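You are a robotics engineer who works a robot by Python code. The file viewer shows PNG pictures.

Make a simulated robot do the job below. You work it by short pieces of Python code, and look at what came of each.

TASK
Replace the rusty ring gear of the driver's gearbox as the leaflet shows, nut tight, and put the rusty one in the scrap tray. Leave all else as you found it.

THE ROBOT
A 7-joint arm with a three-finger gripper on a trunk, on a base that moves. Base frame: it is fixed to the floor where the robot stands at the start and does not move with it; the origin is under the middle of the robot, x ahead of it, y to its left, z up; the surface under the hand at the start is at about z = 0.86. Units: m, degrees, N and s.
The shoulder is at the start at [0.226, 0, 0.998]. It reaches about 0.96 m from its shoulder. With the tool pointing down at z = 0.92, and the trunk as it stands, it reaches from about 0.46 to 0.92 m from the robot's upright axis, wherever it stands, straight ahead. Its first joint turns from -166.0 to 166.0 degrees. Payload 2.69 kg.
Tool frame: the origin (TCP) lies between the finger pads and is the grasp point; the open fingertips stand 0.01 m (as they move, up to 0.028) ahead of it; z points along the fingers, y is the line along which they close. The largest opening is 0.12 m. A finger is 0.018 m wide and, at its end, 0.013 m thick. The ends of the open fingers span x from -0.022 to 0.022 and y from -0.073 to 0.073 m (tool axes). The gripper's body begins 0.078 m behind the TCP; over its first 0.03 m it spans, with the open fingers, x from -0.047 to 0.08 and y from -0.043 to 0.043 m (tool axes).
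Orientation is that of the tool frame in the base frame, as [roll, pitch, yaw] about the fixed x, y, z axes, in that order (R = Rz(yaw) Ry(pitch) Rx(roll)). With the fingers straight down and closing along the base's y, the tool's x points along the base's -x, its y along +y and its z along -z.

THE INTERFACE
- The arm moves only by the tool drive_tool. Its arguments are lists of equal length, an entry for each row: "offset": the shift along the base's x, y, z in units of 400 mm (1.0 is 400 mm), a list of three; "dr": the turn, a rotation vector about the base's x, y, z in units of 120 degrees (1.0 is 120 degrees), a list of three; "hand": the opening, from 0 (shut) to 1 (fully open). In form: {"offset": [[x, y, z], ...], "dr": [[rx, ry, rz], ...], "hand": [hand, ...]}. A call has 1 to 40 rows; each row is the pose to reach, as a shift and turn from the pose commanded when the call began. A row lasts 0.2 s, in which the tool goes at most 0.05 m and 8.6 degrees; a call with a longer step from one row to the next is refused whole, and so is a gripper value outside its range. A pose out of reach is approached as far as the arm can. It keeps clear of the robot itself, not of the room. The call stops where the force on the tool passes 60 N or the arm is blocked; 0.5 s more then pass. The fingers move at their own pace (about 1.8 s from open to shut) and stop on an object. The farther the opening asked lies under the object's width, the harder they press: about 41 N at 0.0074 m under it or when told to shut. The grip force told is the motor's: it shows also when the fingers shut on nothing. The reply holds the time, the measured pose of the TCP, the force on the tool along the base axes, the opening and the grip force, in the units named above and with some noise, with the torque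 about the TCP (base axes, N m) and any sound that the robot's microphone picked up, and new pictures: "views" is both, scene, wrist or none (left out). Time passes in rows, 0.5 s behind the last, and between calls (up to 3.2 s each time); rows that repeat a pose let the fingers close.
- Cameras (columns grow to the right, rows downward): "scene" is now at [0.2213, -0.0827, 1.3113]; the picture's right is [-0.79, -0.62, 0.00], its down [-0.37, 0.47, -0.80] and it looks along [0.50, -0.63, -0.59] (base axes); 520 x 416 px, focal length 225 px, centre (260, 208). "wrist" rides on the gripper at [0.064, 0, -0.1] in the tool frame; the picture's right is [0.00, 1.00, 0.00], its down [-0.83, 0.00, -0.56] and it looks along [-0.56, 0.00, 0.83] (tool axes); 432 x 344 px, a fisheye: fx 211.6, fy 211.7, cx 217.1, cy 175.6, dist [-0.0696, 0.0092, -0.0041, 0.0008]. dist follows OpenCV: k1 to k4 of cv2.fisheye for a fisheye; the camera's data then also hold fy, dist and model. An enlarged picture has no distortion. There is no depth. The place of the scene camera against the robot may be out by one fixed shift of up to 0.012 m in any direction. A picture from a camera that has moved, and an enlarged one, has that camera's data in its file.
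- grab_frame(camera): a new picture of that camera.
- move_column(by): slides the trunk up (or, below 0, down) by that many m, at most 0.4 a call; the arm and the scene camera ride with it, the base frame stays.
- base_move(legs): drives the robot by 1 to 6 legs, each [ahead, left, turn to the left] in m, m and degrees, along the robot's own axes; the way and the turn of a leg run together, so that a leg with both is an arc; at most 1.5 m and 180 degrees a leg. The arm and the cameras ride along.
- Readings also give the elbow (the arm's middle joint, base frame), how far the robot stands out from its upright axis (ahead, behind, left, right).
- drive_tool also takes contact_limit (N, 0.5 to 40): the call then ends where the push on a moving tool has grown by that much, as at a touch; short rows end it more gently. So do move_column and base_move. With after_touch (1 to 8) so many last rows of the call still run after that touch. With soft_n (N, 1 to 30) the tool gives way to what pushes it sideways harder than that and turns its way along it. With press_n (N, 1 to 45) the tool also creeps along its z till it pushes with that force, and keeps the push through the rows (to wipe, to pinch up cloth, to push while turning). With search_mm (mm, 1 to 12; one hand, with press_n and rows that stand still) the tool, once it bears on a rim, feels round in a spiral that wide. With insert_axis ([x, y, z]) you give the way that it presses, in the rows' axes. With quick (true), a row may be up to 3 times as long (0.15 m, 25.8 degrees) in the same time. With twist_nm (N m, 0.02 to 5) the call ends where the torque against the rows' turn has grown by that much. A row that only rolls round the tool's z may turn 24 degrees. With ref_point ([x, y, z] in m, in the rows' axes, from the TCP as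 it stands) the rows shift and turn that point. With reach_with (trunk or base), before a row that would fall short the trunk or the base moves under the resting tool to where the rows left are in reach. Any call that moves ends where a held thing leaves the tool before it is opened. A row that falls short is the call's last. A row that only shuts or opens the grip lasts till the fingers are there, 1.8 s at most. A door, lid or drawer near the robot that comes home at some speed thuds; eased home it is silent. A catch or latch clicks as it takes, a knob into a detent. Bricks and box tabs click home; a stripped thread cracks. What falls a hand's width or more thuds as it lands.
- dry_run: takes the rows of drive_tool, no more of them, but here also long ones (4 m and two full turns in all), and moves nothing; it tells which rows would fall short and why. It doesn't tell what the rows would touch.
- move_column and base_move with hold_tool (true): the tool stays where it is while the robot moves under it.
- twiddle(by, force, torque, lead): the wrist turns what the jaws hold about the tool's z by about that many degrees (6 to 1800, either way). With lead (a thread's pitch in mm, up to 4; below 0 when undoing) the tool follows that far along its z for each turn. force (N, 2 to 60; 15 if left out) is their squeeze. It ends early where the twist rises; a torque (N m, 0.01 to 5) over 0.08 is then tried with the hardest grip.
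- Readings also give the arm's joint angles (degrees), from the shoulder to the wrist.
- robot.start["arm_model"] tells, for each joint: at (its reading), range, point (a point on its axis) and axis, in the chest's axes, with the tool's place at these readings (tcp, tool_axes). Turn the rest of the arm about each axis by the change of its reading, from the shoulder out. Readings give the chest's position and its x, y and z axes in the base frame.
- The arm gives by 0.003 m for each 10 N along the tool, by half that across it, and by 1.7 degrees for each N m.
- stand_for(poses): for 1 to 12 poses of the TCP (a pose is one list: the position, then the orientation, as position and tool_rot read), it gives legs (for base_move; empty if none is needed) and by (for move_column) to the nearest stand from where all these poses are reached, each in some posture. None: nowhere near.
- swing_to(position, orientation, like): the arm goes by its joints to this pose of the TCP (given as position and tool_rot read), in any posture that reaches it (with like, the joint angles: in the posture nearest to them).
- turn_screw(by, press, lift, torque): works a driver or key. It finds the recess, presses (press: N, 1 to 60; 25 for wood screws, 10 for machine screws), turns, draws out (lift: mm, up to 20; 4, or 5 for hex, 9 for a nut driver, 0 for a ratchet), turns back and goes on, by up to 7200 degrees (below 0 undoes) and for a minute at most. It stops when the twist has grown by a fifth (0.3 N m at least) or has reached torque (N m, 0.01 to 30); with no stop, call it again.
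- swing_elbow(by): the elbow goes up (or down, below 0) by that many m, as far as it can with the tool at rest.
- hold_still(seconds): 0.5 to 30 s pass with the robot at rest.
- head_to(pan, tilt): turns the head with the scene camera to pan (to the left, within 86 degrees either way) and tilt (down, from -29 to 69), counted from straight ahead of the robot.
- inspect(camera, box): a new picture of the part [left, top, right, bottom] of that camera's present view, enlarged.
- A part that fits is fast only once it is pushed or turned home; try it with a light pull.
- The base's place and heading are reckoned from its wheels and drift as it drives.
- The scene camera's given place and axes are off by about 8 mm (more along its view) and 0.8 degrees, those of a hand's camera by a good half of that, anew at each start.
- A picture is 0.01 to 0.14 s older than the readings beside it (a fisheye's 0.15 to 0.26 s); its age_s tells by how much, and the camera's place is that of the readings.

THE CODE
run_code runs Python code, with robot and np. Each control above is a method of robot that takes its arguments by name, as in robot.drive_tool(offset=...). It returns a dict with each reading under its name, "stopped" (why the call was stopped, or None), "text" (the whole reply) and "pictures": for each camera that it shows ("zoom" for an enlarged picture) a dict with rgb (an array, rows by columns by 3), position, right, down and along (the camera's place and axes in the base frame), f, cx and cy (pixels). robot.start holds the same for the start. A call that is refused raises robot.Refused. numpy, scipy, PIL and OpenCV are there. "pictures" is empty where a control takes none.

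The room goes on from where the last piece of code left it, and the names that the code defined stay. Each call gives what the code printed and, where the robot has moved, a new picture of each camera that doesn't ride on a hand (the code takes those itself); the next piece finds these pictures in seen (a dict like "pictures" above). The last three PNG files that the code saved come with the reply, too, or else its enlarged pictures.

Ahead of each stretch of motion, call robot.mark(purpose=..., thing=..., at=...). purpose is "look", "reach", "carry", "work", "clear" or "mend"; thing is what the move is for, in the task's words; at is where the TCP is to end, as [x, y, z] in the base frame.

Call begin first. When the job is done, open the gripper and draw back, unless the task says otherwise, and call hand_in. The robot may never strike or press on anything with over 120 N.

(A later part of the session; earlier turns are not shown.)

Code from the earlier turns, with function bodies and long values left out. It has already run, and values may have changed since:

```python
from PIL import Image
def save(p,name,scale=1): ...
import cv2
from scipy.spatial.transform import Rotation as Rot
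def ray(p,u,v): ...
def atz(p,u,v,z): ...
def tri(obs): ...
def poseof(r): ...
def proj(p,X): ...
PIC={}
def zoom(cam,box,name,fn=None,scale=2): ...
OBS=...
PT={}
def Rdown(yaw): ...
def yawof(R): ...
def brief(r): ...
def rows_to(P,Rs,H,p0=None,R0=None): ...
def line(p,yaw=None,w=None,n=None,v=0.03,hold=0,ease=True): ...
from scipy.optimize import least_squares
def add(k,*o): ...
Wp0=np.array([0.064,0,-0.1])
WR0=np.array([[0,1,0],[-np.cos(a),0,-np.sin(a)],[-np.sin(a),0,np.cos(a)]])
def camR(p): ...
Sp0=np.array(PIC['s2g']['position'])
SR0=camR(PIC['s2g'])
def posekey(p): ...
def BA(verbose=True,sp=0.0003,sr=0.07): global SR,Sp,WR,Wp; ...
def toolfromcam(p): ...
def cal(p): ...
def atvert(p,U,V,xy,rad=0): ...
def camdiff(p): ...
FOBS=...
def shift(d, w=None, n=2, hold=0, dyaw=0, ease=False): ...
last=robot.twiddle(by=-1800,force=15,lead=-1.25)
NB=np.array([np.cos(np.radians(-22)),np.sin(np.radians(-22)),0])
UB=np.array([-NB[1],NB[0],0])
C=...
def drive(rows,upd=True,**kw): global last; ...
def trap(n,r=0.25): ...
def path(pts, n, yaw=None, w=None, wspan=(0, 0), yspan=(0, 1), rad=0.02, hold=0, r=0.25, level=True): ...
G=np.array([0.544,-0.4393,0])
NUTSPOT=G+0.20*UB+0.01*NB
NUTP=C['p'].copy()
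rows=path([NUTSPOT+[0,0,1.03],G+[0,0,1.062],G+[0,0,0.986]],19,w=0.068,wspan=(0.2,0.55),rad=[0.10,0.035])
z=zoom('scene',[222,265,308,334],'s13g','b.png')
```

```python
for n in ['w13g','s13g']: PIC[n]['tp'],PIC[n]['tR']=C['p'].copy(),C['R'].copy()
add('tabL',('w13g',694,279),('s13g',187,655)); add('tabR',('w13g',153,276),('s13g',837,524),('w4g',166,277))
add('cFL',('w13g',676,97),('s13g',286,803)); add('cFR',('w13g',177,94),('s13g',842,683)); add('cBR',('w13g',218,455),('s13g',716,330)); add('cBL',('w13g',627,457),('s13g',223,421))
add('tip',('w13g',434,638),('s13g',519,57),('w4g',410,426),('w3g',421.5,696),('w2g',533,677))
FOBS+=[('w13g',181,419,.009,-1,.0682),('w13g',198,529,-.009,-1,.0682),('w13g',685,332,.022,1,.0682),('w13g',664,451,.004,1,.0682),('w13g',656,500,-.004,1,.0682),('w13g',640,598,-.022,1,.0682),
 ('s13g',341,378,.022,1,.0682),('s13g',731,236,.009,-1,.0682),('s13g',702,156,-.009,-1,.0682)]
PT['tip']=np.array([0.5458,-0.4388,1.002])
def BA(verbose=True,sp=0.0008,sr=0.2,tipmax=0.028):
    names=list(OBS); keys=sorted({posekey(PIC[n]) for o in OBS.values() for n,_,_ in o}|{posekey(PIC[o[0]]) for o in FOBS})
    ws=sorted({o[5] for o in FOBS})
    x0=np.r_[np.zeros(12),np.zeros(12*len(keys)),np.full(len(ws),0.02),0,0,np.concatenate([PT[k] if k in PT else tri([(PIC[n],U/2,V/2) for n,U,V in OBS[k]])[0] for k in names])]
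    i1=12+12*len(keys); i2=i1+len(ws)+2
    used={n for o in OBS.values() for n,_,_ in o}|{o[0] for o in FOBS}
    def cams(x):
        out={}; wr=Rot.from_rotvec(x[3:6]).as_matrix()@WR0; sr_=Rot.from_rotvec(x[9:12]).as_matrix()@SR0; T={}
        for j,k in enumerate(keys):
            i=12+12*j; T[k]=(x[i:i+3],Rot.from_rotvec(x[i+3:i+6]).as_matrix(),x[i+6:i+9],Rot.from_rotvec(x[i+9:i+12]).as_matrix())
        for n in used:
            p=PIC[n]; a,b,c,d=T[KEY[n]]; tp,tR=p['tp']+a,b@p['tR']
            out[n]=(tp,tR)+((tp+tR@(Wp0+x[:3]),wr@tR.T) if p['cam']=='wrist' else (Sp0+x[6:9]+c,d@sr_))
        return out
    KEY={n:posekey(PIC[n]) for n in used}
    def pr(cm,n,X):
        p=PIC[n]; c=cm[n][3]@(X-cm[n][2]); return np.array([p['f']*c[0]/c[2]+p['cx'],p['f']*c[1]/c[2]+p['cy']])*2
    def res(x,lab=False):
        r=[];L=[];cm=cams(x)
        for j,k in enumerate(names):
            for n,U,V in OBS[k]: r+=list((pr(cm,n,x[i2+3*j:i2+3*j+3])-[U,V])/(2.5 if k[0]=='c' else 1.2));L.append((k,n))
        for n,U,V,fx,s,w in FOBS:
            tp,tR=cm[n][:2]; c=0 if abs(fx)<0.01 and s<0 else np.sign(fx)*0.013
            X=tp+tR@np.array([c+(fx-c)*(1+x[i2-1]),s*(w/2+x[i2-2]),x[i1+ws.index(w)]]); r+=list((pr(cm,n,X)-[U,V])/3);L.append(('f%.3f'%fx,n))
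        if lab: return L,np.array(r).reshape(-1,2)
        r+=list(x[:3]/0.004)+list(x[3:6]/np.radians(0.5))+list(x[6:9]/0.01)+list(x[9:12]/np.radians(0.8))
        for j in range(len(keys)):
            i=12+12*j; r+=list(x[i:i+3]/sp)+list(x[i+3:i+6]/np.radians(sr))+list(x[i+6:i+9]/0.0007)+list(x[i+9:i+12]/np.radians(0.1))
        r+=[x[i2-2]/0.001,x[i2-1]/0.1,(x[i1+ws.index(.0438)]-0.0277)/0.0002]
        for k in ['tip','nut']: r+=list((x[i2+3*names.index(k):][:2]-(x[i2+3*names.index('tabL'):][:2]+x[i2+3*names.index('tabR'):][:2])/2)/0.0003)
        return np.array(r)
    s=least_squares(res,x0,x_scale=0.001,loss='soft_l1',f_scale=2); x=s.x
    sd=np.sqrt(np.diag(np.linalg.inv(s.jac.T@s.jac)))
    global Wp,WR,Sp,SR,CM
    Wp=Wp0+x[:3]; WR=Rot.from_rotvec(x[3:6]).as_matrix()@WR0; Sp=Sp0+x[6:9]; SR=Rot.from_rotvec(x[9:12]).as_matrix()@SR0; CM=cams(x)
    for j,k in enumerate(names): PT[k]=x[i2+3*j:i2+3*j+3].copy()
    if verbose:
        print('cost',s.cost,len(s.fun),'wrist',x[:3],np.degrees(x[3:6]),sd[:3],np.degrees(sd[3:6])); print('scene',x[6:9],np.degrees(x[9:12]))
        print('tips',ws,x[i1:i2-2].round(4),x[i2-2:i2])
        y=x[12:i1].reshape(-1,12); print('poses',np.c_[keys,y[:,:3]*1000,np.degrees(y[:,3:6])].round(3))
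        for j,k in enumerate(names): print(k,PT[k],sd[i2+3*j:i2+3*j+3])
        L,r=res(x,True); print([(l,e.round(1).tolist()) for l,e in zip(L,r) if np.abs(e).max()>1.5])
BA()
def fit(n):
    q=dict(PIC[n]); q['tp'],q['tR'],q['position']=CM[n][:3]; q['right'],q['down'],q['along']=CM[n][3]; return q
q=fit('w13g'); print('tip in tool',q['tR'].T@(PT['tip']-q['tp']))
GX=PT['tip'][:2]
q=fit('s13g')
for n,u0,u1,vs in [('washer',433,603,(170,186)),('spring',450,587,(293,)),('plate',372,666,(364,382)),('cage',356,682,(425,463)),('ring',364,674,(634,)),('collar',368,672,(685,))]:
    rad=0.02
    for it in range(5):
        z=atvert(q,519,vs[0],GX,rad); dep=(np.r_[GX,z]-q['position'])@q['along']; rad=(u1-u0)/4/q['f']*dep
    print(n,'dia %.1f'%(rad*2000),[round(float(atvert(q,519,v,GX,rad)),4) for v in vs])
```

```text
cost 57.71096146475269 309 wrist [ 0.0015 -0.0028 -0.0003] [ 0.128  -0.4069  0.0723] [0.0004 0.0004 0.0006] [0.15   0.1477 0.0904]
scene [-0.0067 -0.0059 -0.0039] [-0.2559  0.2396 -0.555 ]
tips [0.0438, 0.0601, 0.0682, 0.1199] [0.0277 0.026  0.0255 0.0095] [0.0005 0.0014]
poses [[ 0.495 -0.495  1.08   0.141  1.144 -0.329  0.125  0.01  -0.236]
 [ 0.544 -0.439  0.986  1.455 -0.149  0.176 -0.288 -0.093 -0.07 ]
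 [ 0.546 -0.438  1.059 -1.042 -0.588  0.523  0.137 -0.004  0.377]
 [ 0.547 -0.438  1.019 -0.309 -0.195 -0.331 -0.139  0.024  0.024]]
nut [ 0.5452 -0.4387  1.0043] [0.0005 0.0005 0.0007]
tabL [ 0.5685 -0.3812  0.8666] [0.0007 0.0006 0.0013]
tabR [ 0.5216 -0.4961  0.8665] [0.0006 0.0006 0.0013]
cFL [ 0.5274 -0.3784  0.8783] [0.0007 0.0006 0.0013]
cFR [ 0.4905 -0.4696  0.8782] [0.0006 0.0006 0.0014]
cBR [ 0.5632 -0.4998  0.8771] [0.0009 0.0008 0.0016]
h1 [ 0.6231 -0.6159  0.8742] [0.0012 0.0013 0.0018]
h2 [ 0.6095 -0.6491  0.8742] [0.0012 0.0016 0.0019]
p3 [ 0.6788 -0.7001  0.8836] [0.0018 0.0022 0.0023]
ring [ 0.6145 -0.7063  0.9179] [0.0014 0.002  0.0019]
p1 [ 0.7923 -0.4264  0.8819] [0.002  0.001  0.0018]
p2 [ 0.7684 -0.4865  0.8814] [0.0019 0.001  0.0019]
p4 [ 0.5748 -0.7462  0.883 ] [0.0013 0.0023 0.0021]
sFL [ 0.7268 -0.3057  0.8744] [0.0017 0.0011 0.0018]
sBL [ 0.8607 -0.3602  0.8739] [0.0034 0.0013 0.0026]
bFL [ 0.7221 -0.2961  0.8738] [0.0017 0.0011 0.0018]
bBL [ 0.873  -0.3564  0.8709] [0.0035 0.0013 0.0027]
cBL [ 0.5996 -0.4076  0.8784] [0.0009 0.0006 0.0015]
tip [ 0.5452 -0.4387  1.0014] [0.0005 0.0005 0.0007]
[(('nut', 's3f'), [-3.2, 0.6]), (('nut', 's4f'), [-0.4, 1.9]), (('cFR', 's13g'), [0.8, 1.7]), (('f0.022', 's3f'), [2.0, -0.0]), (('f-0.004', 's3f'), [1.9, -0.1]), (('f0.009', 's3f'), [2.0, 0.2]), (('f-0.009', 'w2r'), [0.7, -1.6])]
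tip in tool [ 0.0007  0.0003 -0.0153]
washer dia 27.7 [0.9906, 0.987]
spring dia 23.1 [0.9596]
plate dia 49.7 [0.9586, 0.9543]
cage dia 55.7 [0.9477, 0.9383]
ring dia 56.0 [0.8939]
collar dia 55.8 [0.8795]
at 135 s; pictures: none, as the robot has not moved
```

```python
def cat(*rs):
    # chain relative row sets (rotations only about z)
    off=[];dr=[];h=[];o=np.zeros(3);R=np.eye(3)
    for r in rs:
        for a,b,c in zip(r['offset'],r['dr'],r['hand']):
            off.append((o+np.array(a)).tolist()); dr.append((np.degrees(Rot.from_matrix(Rot.from_rotvec(np.radians(np.array(b)*120)).as_matrix()@R).as_rotvec())/120).tolist()); h.append(c)
        o=np.array(off[-1]); R=Rot.from_rotvec(np.radians(np.array(dr[-1])*120)).as_matrix()
    return dict(offset=off,dr=dr,hand=h)
d=C['R']@np.array([0.0007,0.0004,0]); d[2]=0.9783-C['p'][2]
drive(cat(shift(d,w=0.057,n=3),shift([0,0,0],w=0.0455,n=1,hold=3)))
z=zoom('wrist',[140,70,300,230],'w14g','a.png'); camdiff(z)
z=zoom('scene',[222,265,308,334],'s14g','b.png')
```

```text
t 137.0 pos [0.5444, -0.4389, 0.9789] rot [-179.7, 0.2, 158.1] F [-0.7, -0.2, 0.8] M [-0.02, 0.01, 0.02] w 0.0489 ff 15.2 j7 102.6 stop None
   > mean force: [-0.06, 0.09, 0.01]
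   > joints allow a turn about the tool's z of: [70.0, -280.0]
   est [ 0.5439 -0.4387  0.9785] yaw 518.0 tilt [ 0.04 -0.11] meas-est [ 0.6 -0.3  0.6] [-0.29 -0.04  0.13] elbow [0.5696, -0.0827, 1.1427]
cam-tool [0.61 0.81 0.2 ] [-0.02  0.12 -0.26]
at 137 s; pictures: scene, a.png, b.png
```

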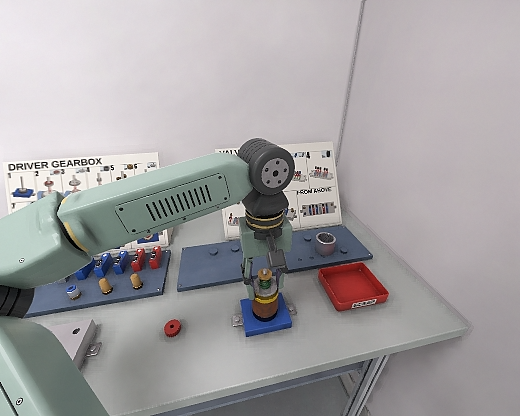

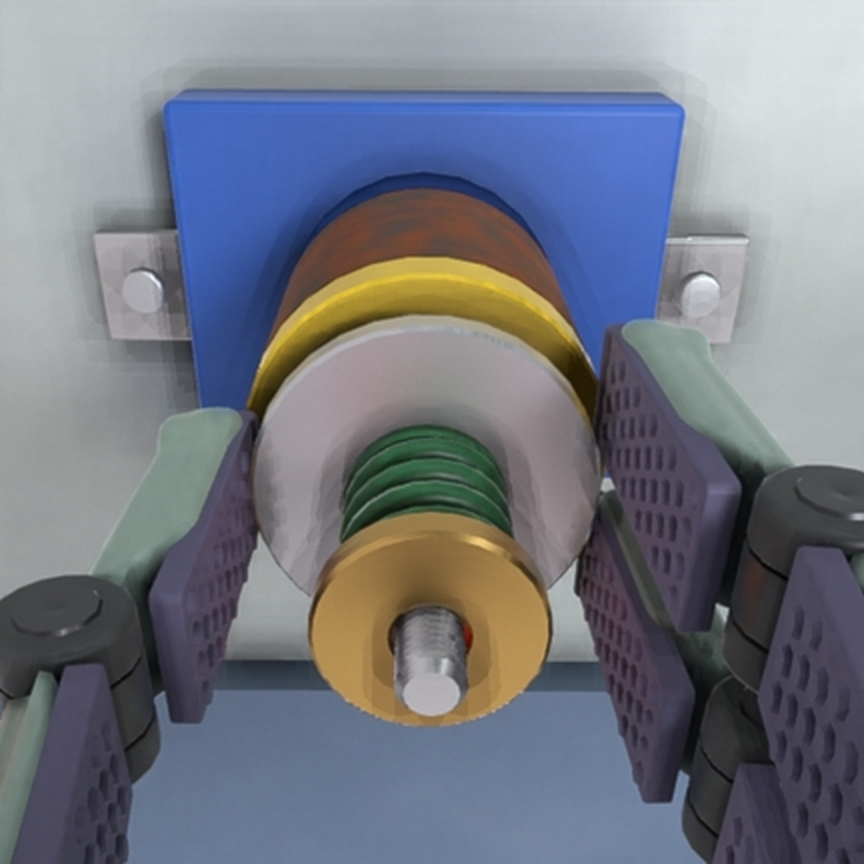

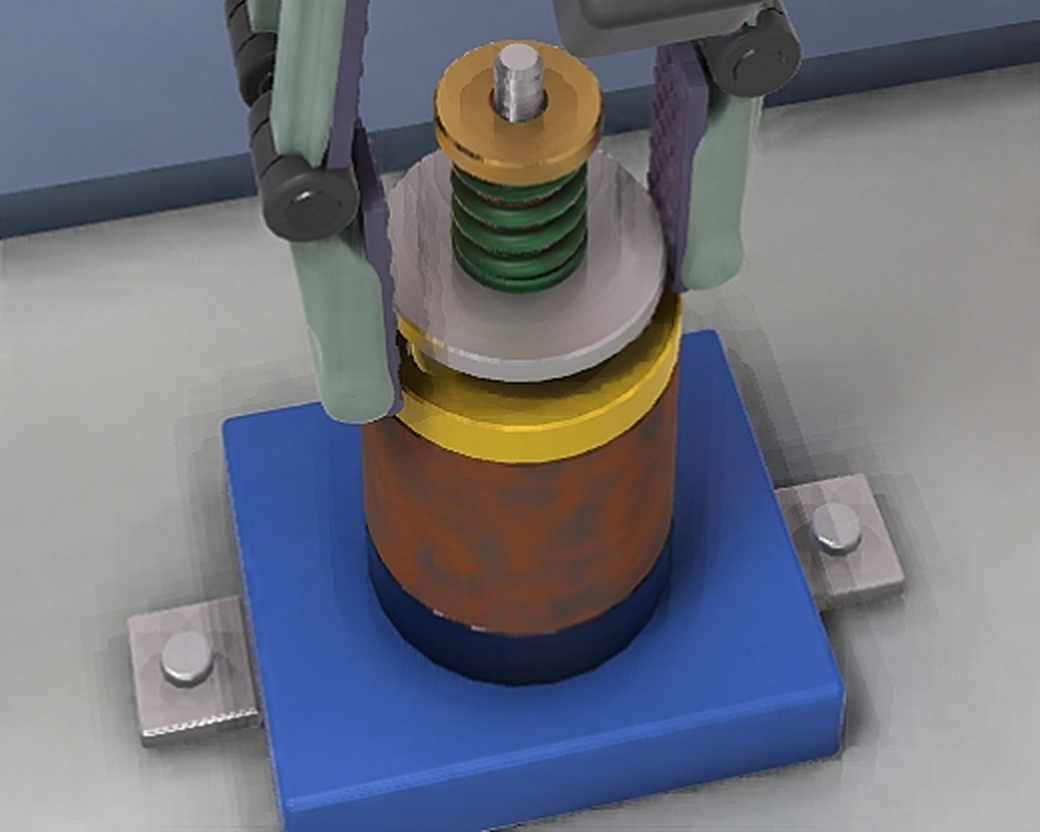

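```python
PLATE_G=C['p'].copy()
robot.mark(purpose='carry',thing='pressure plate with spring and washer',at=[0.768,-0.487,0.907])
drive(shift([0,0,0.056],n=14,ease=True),contact_limit=8)
z=zoom('wrist',[140,70,300,230],'w15g','a.png'); camdiff(z)
z=zoom('scene',[222,245,308,314],'s15g','b.png')
PLATE_H=C['p'].copy()
```

```text
t 140.3 pos [0.5446, -0.4384, 1.0339] rot [-179.7, 0.2, 158.1] F [-0.2, 0.6, -1.3] M [-0.01, 0.0, -0.01] w 0.0489 ff 15.2 j7 103.9 stop None
   > joints allow a turn about the tool's z of: [70.0, -280.0]
   est [ 0.5441 -0.4386  1.0343] yaw 518.0 tilt [ 0.04 -0.15] meas-est [ 0.7  0.3 -0.6] [-0.24 -0.04  0.11] elbow [0.56, -0.0884, 1.1662]
cam-tool [ 1.25  0.62 -0.03] [ 0.02  0.09 -0.29]
at 140 s; pictures: scene, a.png, b.png
```

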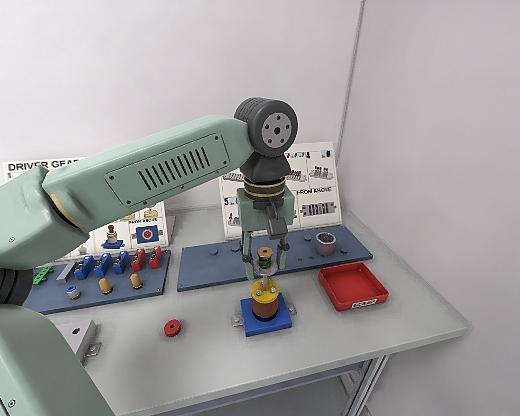

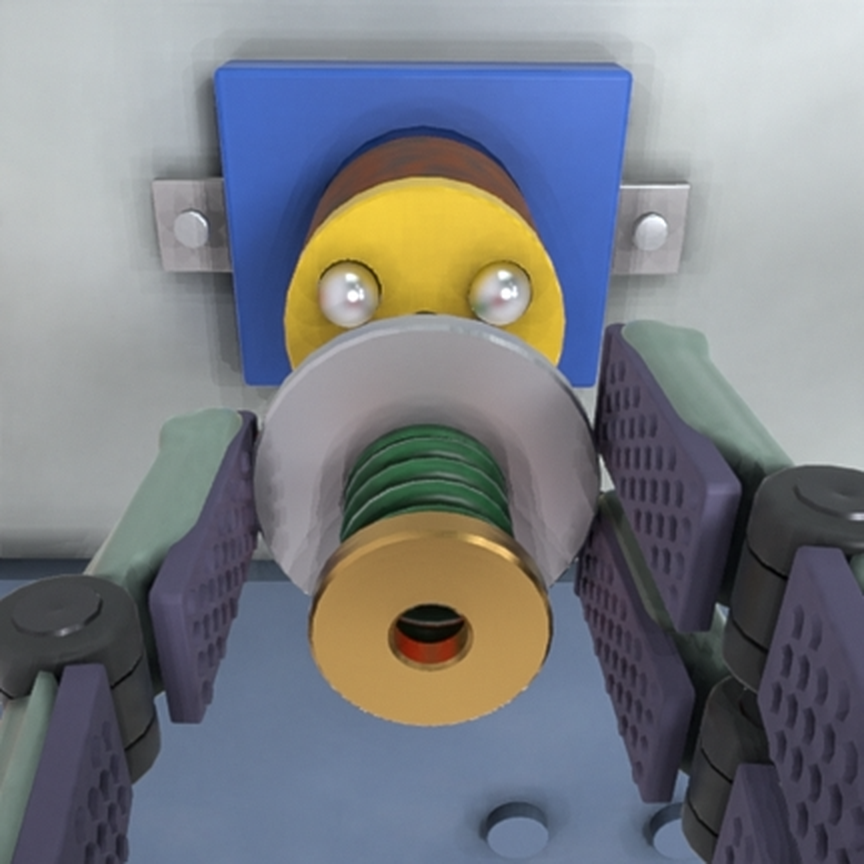

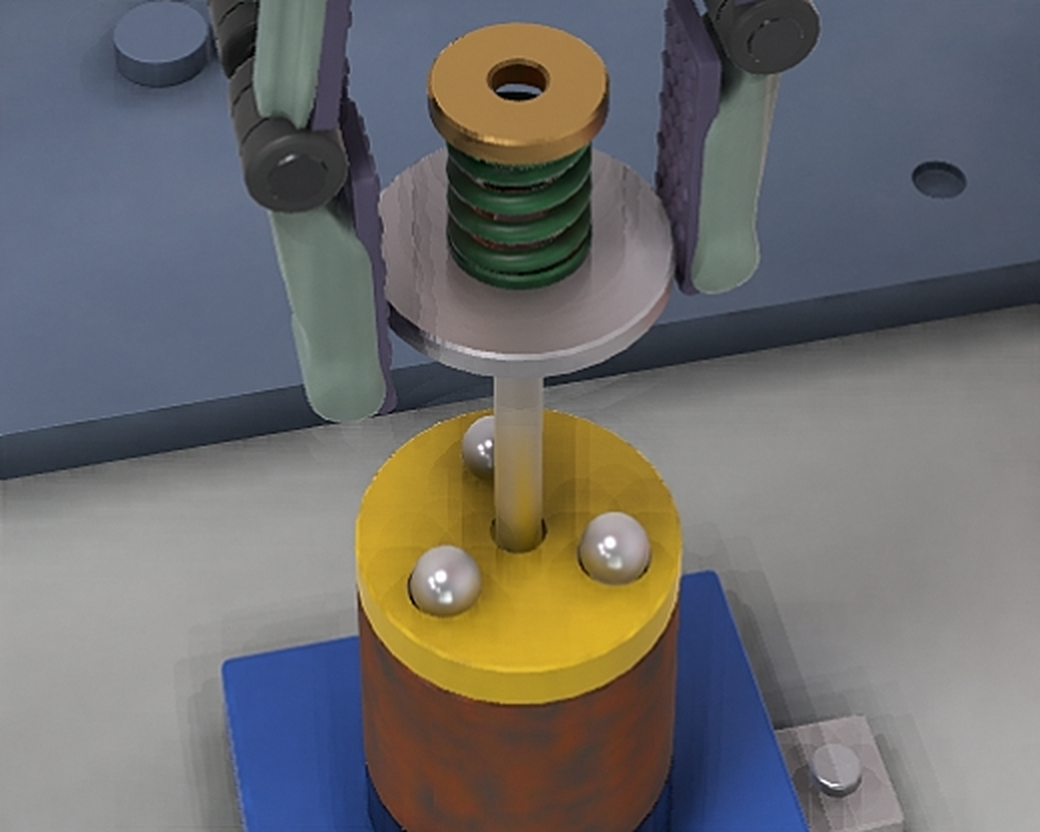

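```python
P2=np.r_[PT['p2'][:2],0]+np.array([-0.001,0,0])
rows=path([P2+[0,0,1.036],P2+[0,0,0.919]],22,rad=[0.11],r=0.35,level=False)
print(robot.dry_run(**rows)['text'])
drive(rows)
z=zoom('wrist',[140,70,300,230],'w16g','a.png'); camdiff(z)
z=zoom('scene',[192,215,278,284],'s16g','b.png')
```

```text
every row is in reach
t 144.9 pos [0.7681, -0.4861, 0.9201] rot [-179.7, 0.2, 158.1] F [0.3, -0.6, -1.4] M [0.05, -0.01, -0.03] w 0.0489 ff 15.1 j7 132.2 stop None
   > joints allow a turn about the tool's z of: [40.0, -310.0]
   est [ 0.7676 -0.4863  0.9193] yaw 518.0 tilt [ 0.05 -0.18] meas-est [0.7 0.4 1.1] [-0.21 -0.03  0.09] elbow [0.6147, -0.164, 1.0867]
cam-tool [2.52 1.89 0.47] [-0.04  0.1  -0.25]
at 145 s; pictures: scene, a.png, b.png
```

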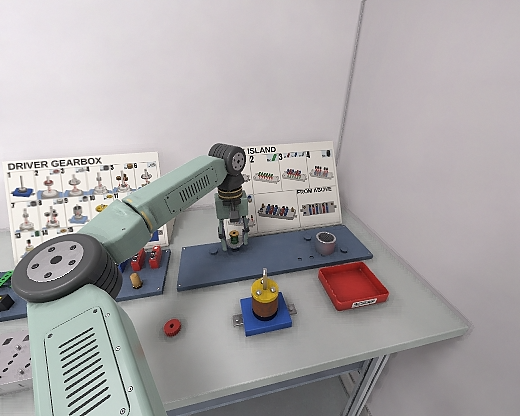

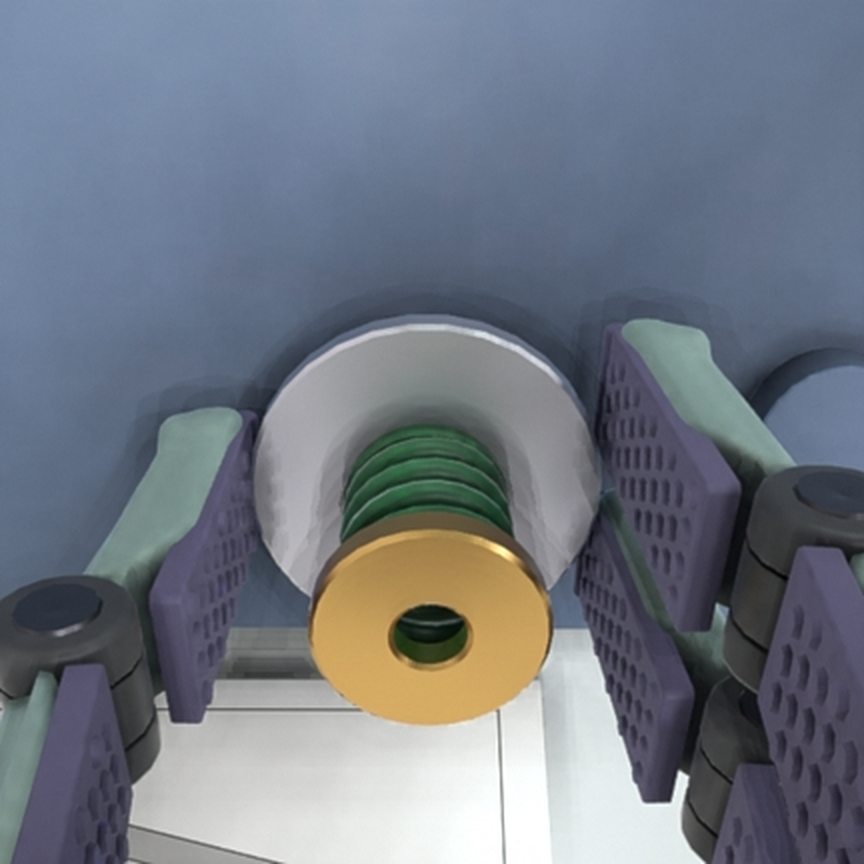

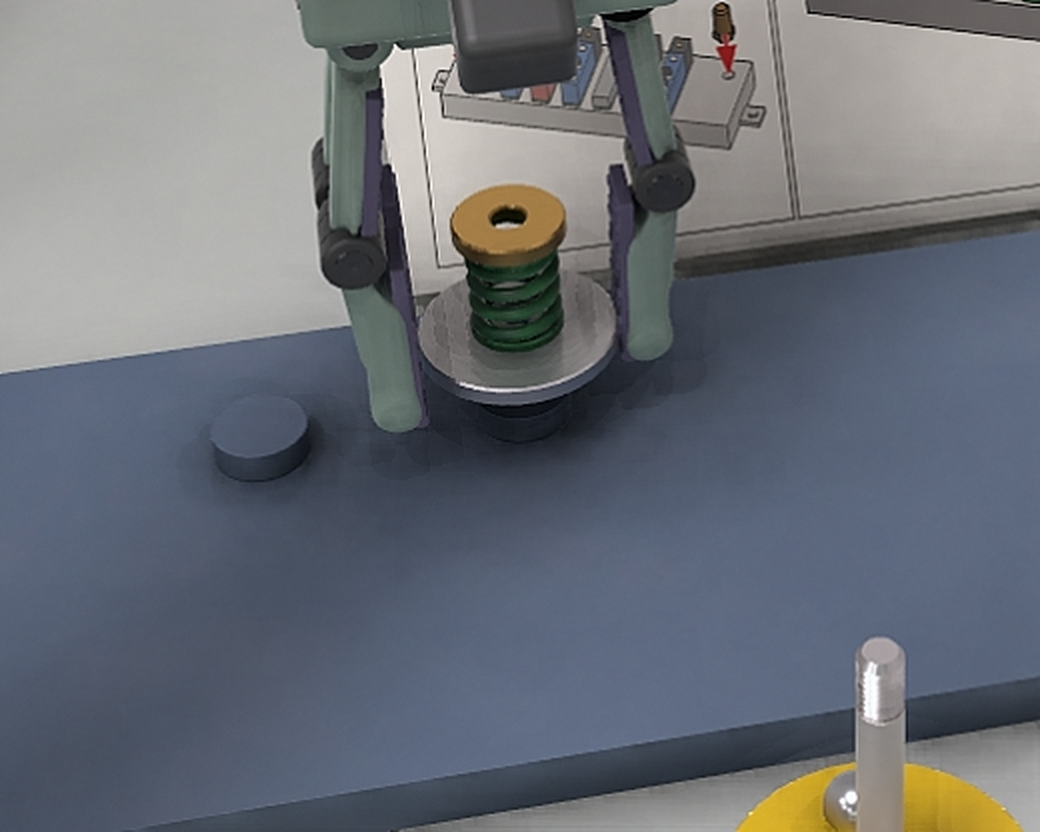

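```python
q=dict(PIC['w16g']); q['tp'],q['tR']=C['p'],C['R']; q=cal(q)
for uv in [(850,366),(800,380),(770,412)]:
    X=atz(q,uv[0]/2,uv[1]/2,0.882); dd=X-PT['p1']; print(dd@NB,dd@UB,np.linalg.norm(dd[:2]))
drive(shift([0,0,-0.018],n=12),contact_limit=2.5)
z=zoom('wrist',[140,70,300,230],'w17g','a.png')
z=zoom('scene',[192,215,278,284],'s17g','b.png')
```

```text
-0.012902573616997665 -0.0006759749076381051 0.012920268883339872
-0.010637791232697216 -0.007725475252692567 0.013147074586782227
-0.005367810033215259 -0.011173757917058984 0.01239621920352027
t 147.7 pos [0.7678, -0.4873, 0.9044] rot [-179.7, 0.2, 158.1] F [-0.3, 0.2, -0.5] M [0.01, 0.0, 0.0] w 0.0489 ff 15.3 j7 131.8 stop stopped in row 11: the force on the tool changed by as much as was asked; the commanded pose now lies on the row's line, as far along as the tool got
   > joints allow a turn about the tool's z of: [40.0, -310.0]
   > stopped in row 11: the force on the tool changed by as much as was asked; the commanded pose now lies on the row's line, as far along as the tool got
   est [ 0.7677 -0.4867  0.9044] yaw 518.0 tilt [ 0.05 -0.2 ] meas-est [ 0.2 -1.   0. ] [-0.18 -0.03  0.08] elbow [0.6134, -0.1645, 1.0788]
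at 148 s; pictures: scene, a.png, b.png
```

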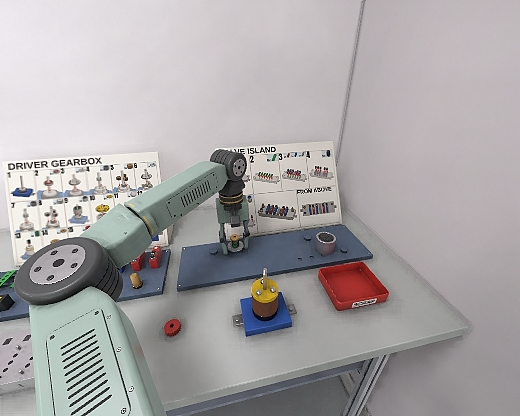

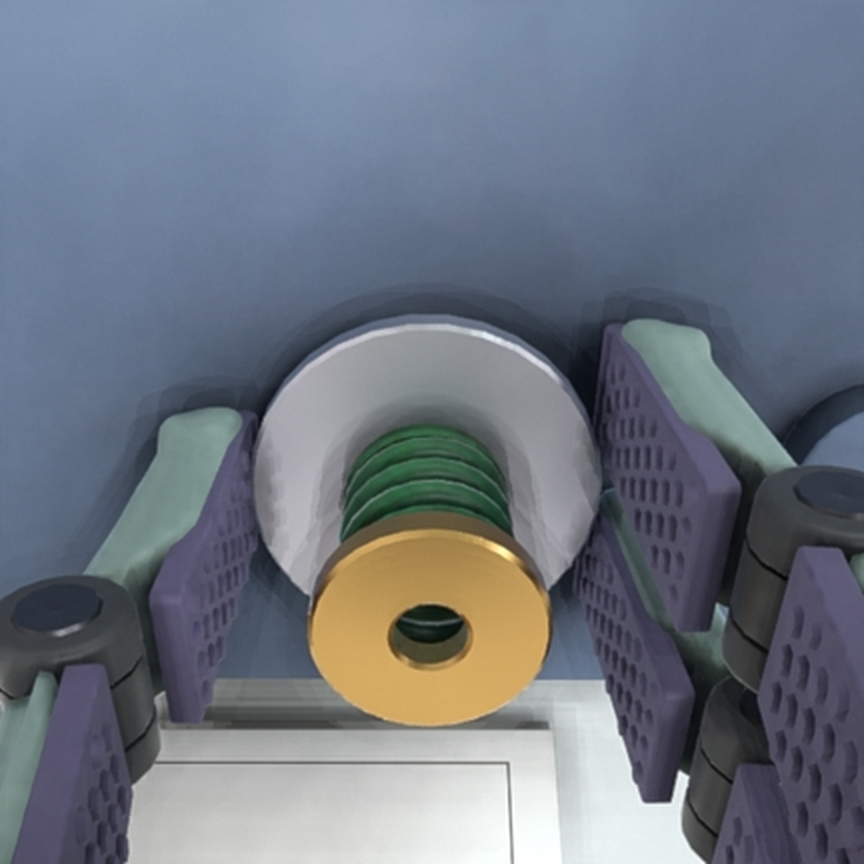

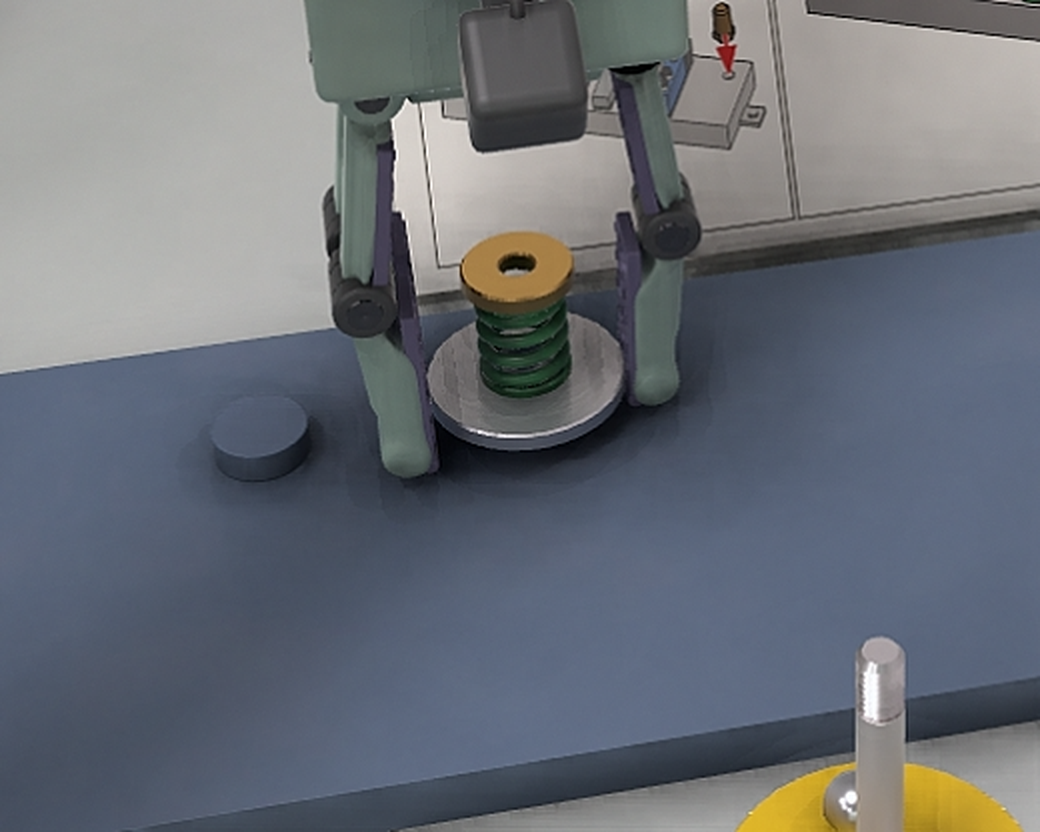

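```python
PLATE_P=C['p'].copy()
robot.mark(purpose='clear',thing='pressure plate with spring and washer',at=(PLATE_P+[0,0,0.04]).tolist())
drive(shift([0,0,0],w=0.062,n=1))
z=zoom('wrist',[140,70,300,230],'w18p','c.png')
G=np.array([0.5441,-0.4386,0])
robot.mark(purpose='reach',thing='ball cage',at=(G+[0,0,0.967]).tolist())
rows=path([PLATE_P*[1,1,0]+[0,0,1.0],G+[0,0,1.045],G+[0,0,0.968]],18,w=0.070,wspan=(0.2,0.5),rad=[0.06,0.045],level=False)
drive(rows)
z=zoom('wrist',[140,70,300,230],'w19g','a.png'); camdiff(z)
z=zoom('scene',[222,265,308,334],'s19g','b.png')
```

```text
t 148.3 pos [0.7678, -0.4873, 0.9044] rot [-179.7, 0.2, 158.1] F [0.6, 0.8, 0.1] M [-0.01, -0.01, -0.03] w 0.0622 ff 0.0 j7 131.8 stop None
   > mean force: [0.33, 0.34, 0.14]
   > joints allow a turn about the tool's z of: [40.0, -310.0]
   est [ 0.7677 -0.4868  0.9044] yaw 518.0 tilt [ 0.05 -0.22] meas-est [ 0.1 -0.6  0. ] [-0.15 -0.02  0.07] elbow [0.6134, -0.1645, 1.0788]
t 152.3 pos [0.5458, -0.4384, 0.9688] rot [-179.8, 0.0, 158.2] F [0.4, -0.5, -0.3] M [0.03, -0.01, -0.03] w 0.0705 ff 0.1 j7 101.9 stop None
   > joints allow a turn about the tool's z of: [70.0, -280.0]
   est [ 0.5446 -0.4385  0.9683] yaw 518.1 tilt [ 0.04 -0.21] meas-est [1.7 0.2 0.8] [0.03 0.13 0.16] elbow [0.5765, -0.0859, 1.1315]
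cam-tool [ 2.13  0.96 -0.05] [-0.04  0.14 -0.22]
at 152 s; pictures: scene, c.png, a.png, b.png
```

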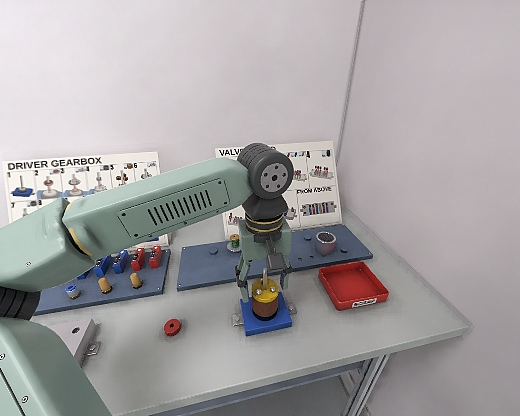

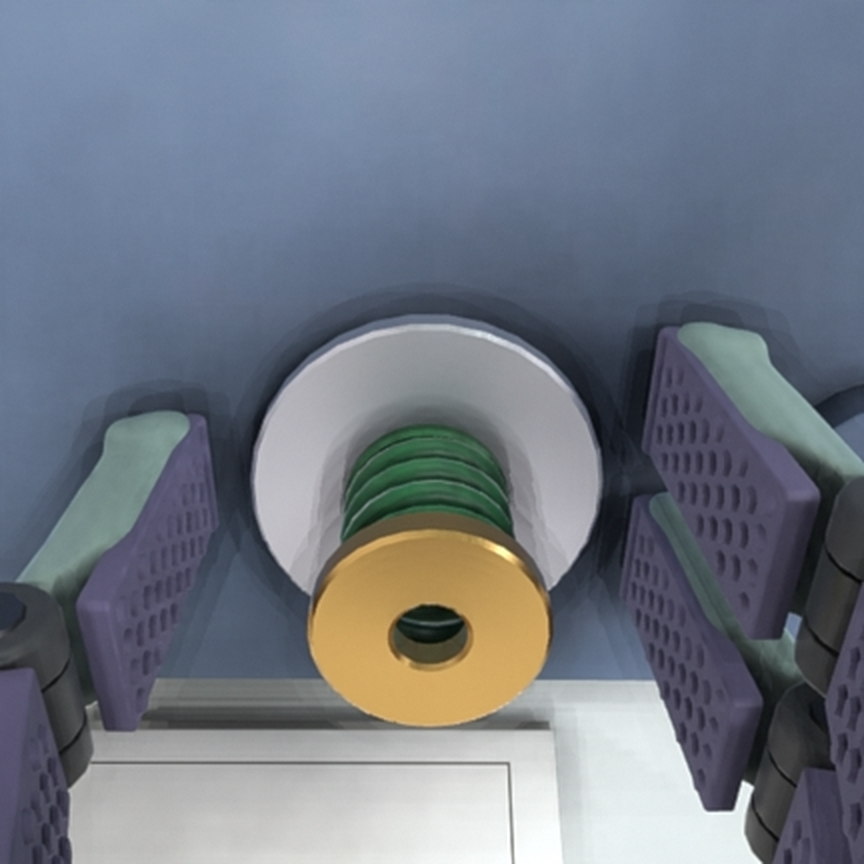

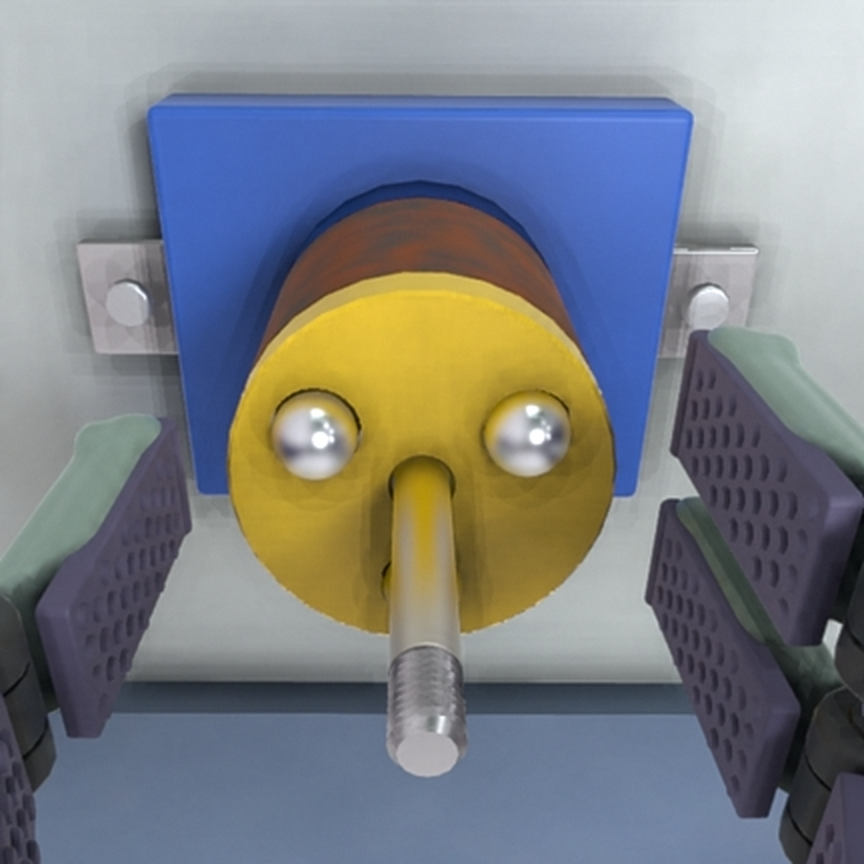

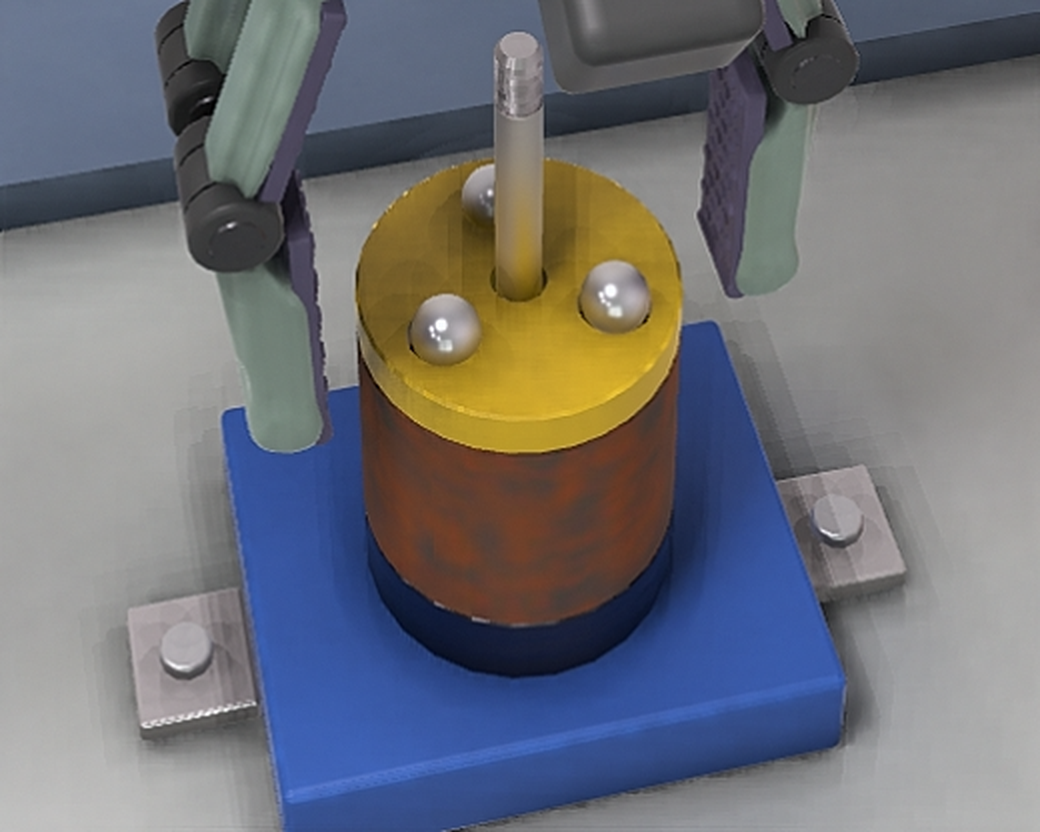

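```python
def locate(n,obs,pr=True):
    p=PIC[n]; p0,R0=C['p'].copy(),C['R'].copy()
    def res(x):
        tp=p0+x[:3]; tR=Rot.from_rotvec(x[3:]).as_matrix()@R0; o=tp+tR@Wp; R=WR@tR.T; r=[]
        for k,(U,V) in obs.items():
            c=R@(PT[k]-o); r+=list((2*np.array([p['f']*c[0]/c[2]+p['cx'],p['f']*c[1]/c[2]+p['cy']])-[U,V])/(2 if k[0]=='c' else 1))
        return np.r_[r,x[:3]/0.002,x[3:]/np.radians(0.25)]
    s=least_squares(res,np.zeros(6),x_scale=0.001); x=s.x
    tp=p0+x[:3]; tR=Rot.from_rotvec(x[3:]).as_matrix()@R0
    q=dict(p); q['tp'],q['tR']=tp,tR; q=cal(q)
    if pr: print(n,'tool',tp,'d',(x[:3]*1000).round(2),np.degrees(x[3:]).round(2),'res',np.abs(s.fun[:-6]).max().round(1),'tip in tool',(tR.T@(PT['tip']-tp)*1000).round(2),'axis@0.95',(tR.T@(np.r_[PT['tip'][:2],0.945]-tp)*1000).round(2))
    return q
q=locate('w19g',dict(tip=(427,753),tabL=(709,305),tabR=(127,302),cFL=(692,115),cFR=(150,111),cBR=(198,493),cBL=(634,495)))
q14=locate('w14g',dict(tip=(431,695),tabL=(701,294),tabR=(143,290),cFL=(683,108),cFR=(166,105)))
def circ(q,c,r,n=72):
    a=np.linspace(0,2*np.pi,n); return proj(q,np.array(c)+r*np.c_[np.cos(a),np.sin(a),0*a])*2
def overlay(q,curves,fn):
    im=np.array(Image.fromarray(np.asarray(q['rgb']).astype(np.uint8)).resize((q['rgb'].shape[1]*2,q['rgb'].shape[0]*2),Image.LANCZOS))
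    for cu in curves:
        for u,v in cu: cv2.circle(im,(int(round(u-0.5)),int(round(v-0.5))),1,(0,255,255),-1)
    Image.fromarray(im).save(fn)
GX=PT['tip'][:2]
overlay(q,[circ(q,[*GX,0.948],0.028),circ(q,[*GX,0.9385],0.028),circ(q,[*GX,0.894],0.028),circ(q,[*GX,0.948],0.0045,24)],'a.png')
```

```text
w19g tool [ 0.5459 -0.4383  0.9682] d [ 1.29  0.22 -0.02] [-0.03 -0.09 -0.1 ] res 1.7 tip in tool [  0.4   -0.77 -33.18] axis@0.95 [ 0.61 -0.59 23.23]
w14g tool [ 0.5451 -0.4386  0.9776] d [ 0.43 -0.1   9.37] [-0.22 -0.2  -0.11] res 1.0 tip in tool [ -0.3   -0.17 -23.79] axis@0.95 [ 0.07  0.13 32.62]
at 152 s; pictures: a.png
```

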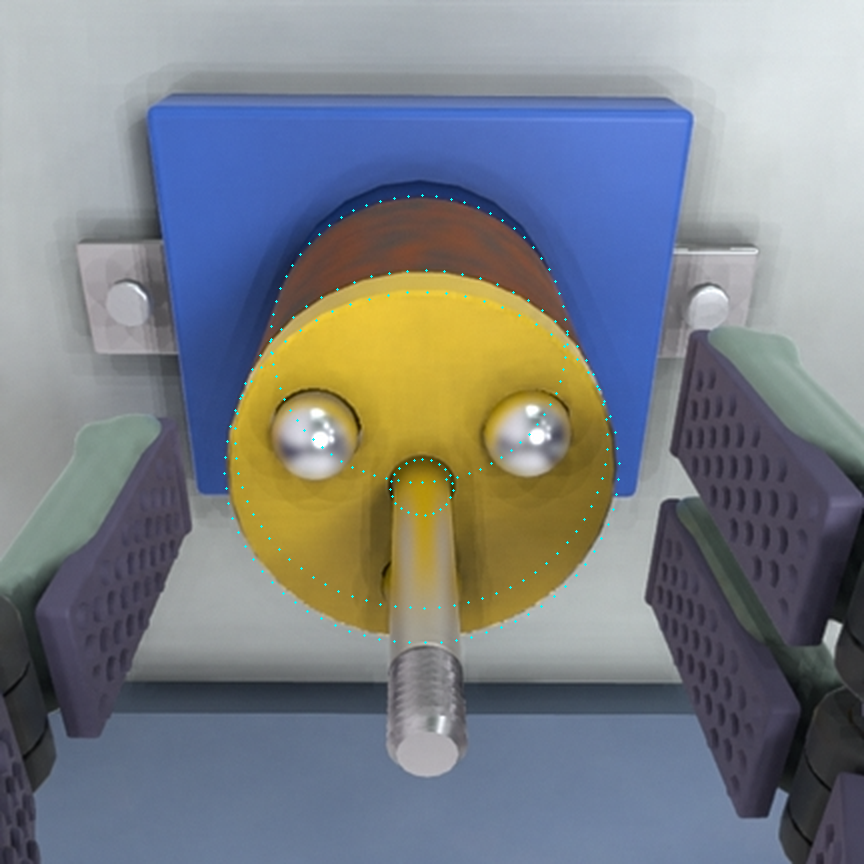

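```python
d=C['R']@np.array([0.0005,-0.0007,0]); d[2]=-0.0008
drive(cat(shift(d,w=0.062,n=1),shift([0,0,0],w=0.0512,n=1,hold=3)))
z=zoom('wrist',[140,70,300,230],'w20g','a.png'); camdiff(z)
z=zoom('scene',[222,265,308,334],'s20g','b.png')
```

```text
t 153.8 pos [0.5441, -0.4382, 0.9674] rot [-179.8, 0.0, 158.2] F [-0.5, -0.7, -0.3] M [-0.04, 0.0, -0.01] w 0.0547 ff 15.6 j7 101.8 stop None
   > mean force: [-0.06, 0.02, 0.12]
   > joints allow a turn about the tool's z of: [70.0, -280.0]
   est [ 0.544  -0.4388  0.9674] yaw 518.1 tilt [ 0.02 -0.21] meas-est [ 0.2  0.8 -0.1] [0.03 0.11 0.14] elbow [0.5772, -0.0849, 1.1322]
cam-tool [ 0.1  -0.35 -0.46] [ 0.07  0.03 -0.19]
at 154 s; pictures: scene, a.png, b.png
```

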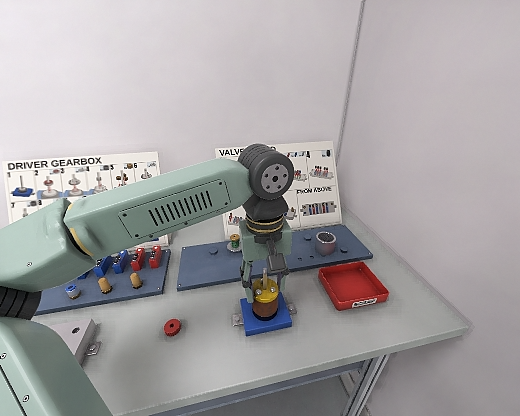

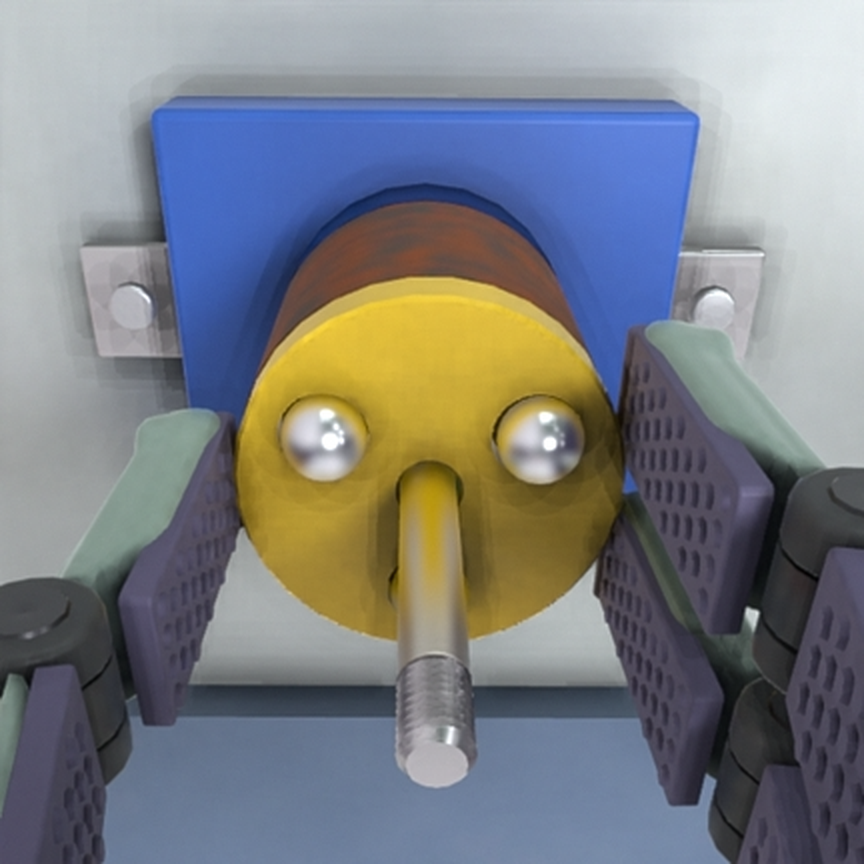

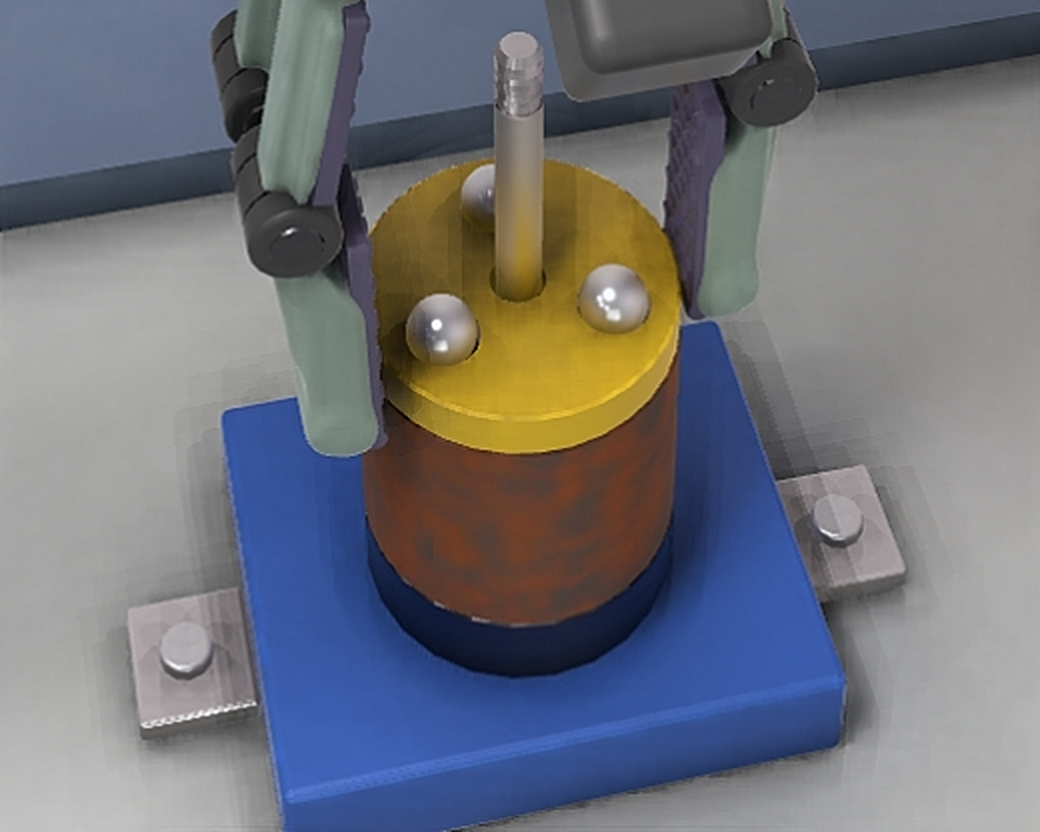

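```python
CAGE_G=C['p'].copy()
CAGESPOT=G+0.115*UB+0.0*NB
robot.mark(purpose='carry',thing='ball cage with balls',at=(CAGESPOT+[0,0,0.889]).tolist())
drive(shift([0,0,0.072],n=16,ease=True),contact_limit=8)
z=zoom('wrist',[140,70,300,230],'w21g','a.png'); camdiff(z)
z=zoom('scene',[222,245,308,314],'s21g','b.png')
CAGE_H=C['p'].copy()
```

```text
t 157.8 pos [0.5435, -0.4383, 1.041] rot [-179.8, 0.0, 158.2] F [1.1, -1.1, -0.8] M [-0.01, 0.02, 0.01] w 0.0547 ff 15.8 j7 103.9 stop None
   > joints allow a turn about the tool's z of: [70.0, -280.0]
   est [ 0.5439 -0.4387  1.0398] yaw 518.1 tilt [ 0.01 -0.21] meas-est [-0.5  0.5  1.6] [0.03 0.1  0.12] elbow [0.5668, -0.0913, 1.1643]
cam-tool [ 1.45  1.49 -0.58] [ 0.02  0.11 -0.27]
at 158 s; pictures: scene, a.png, b.png
```

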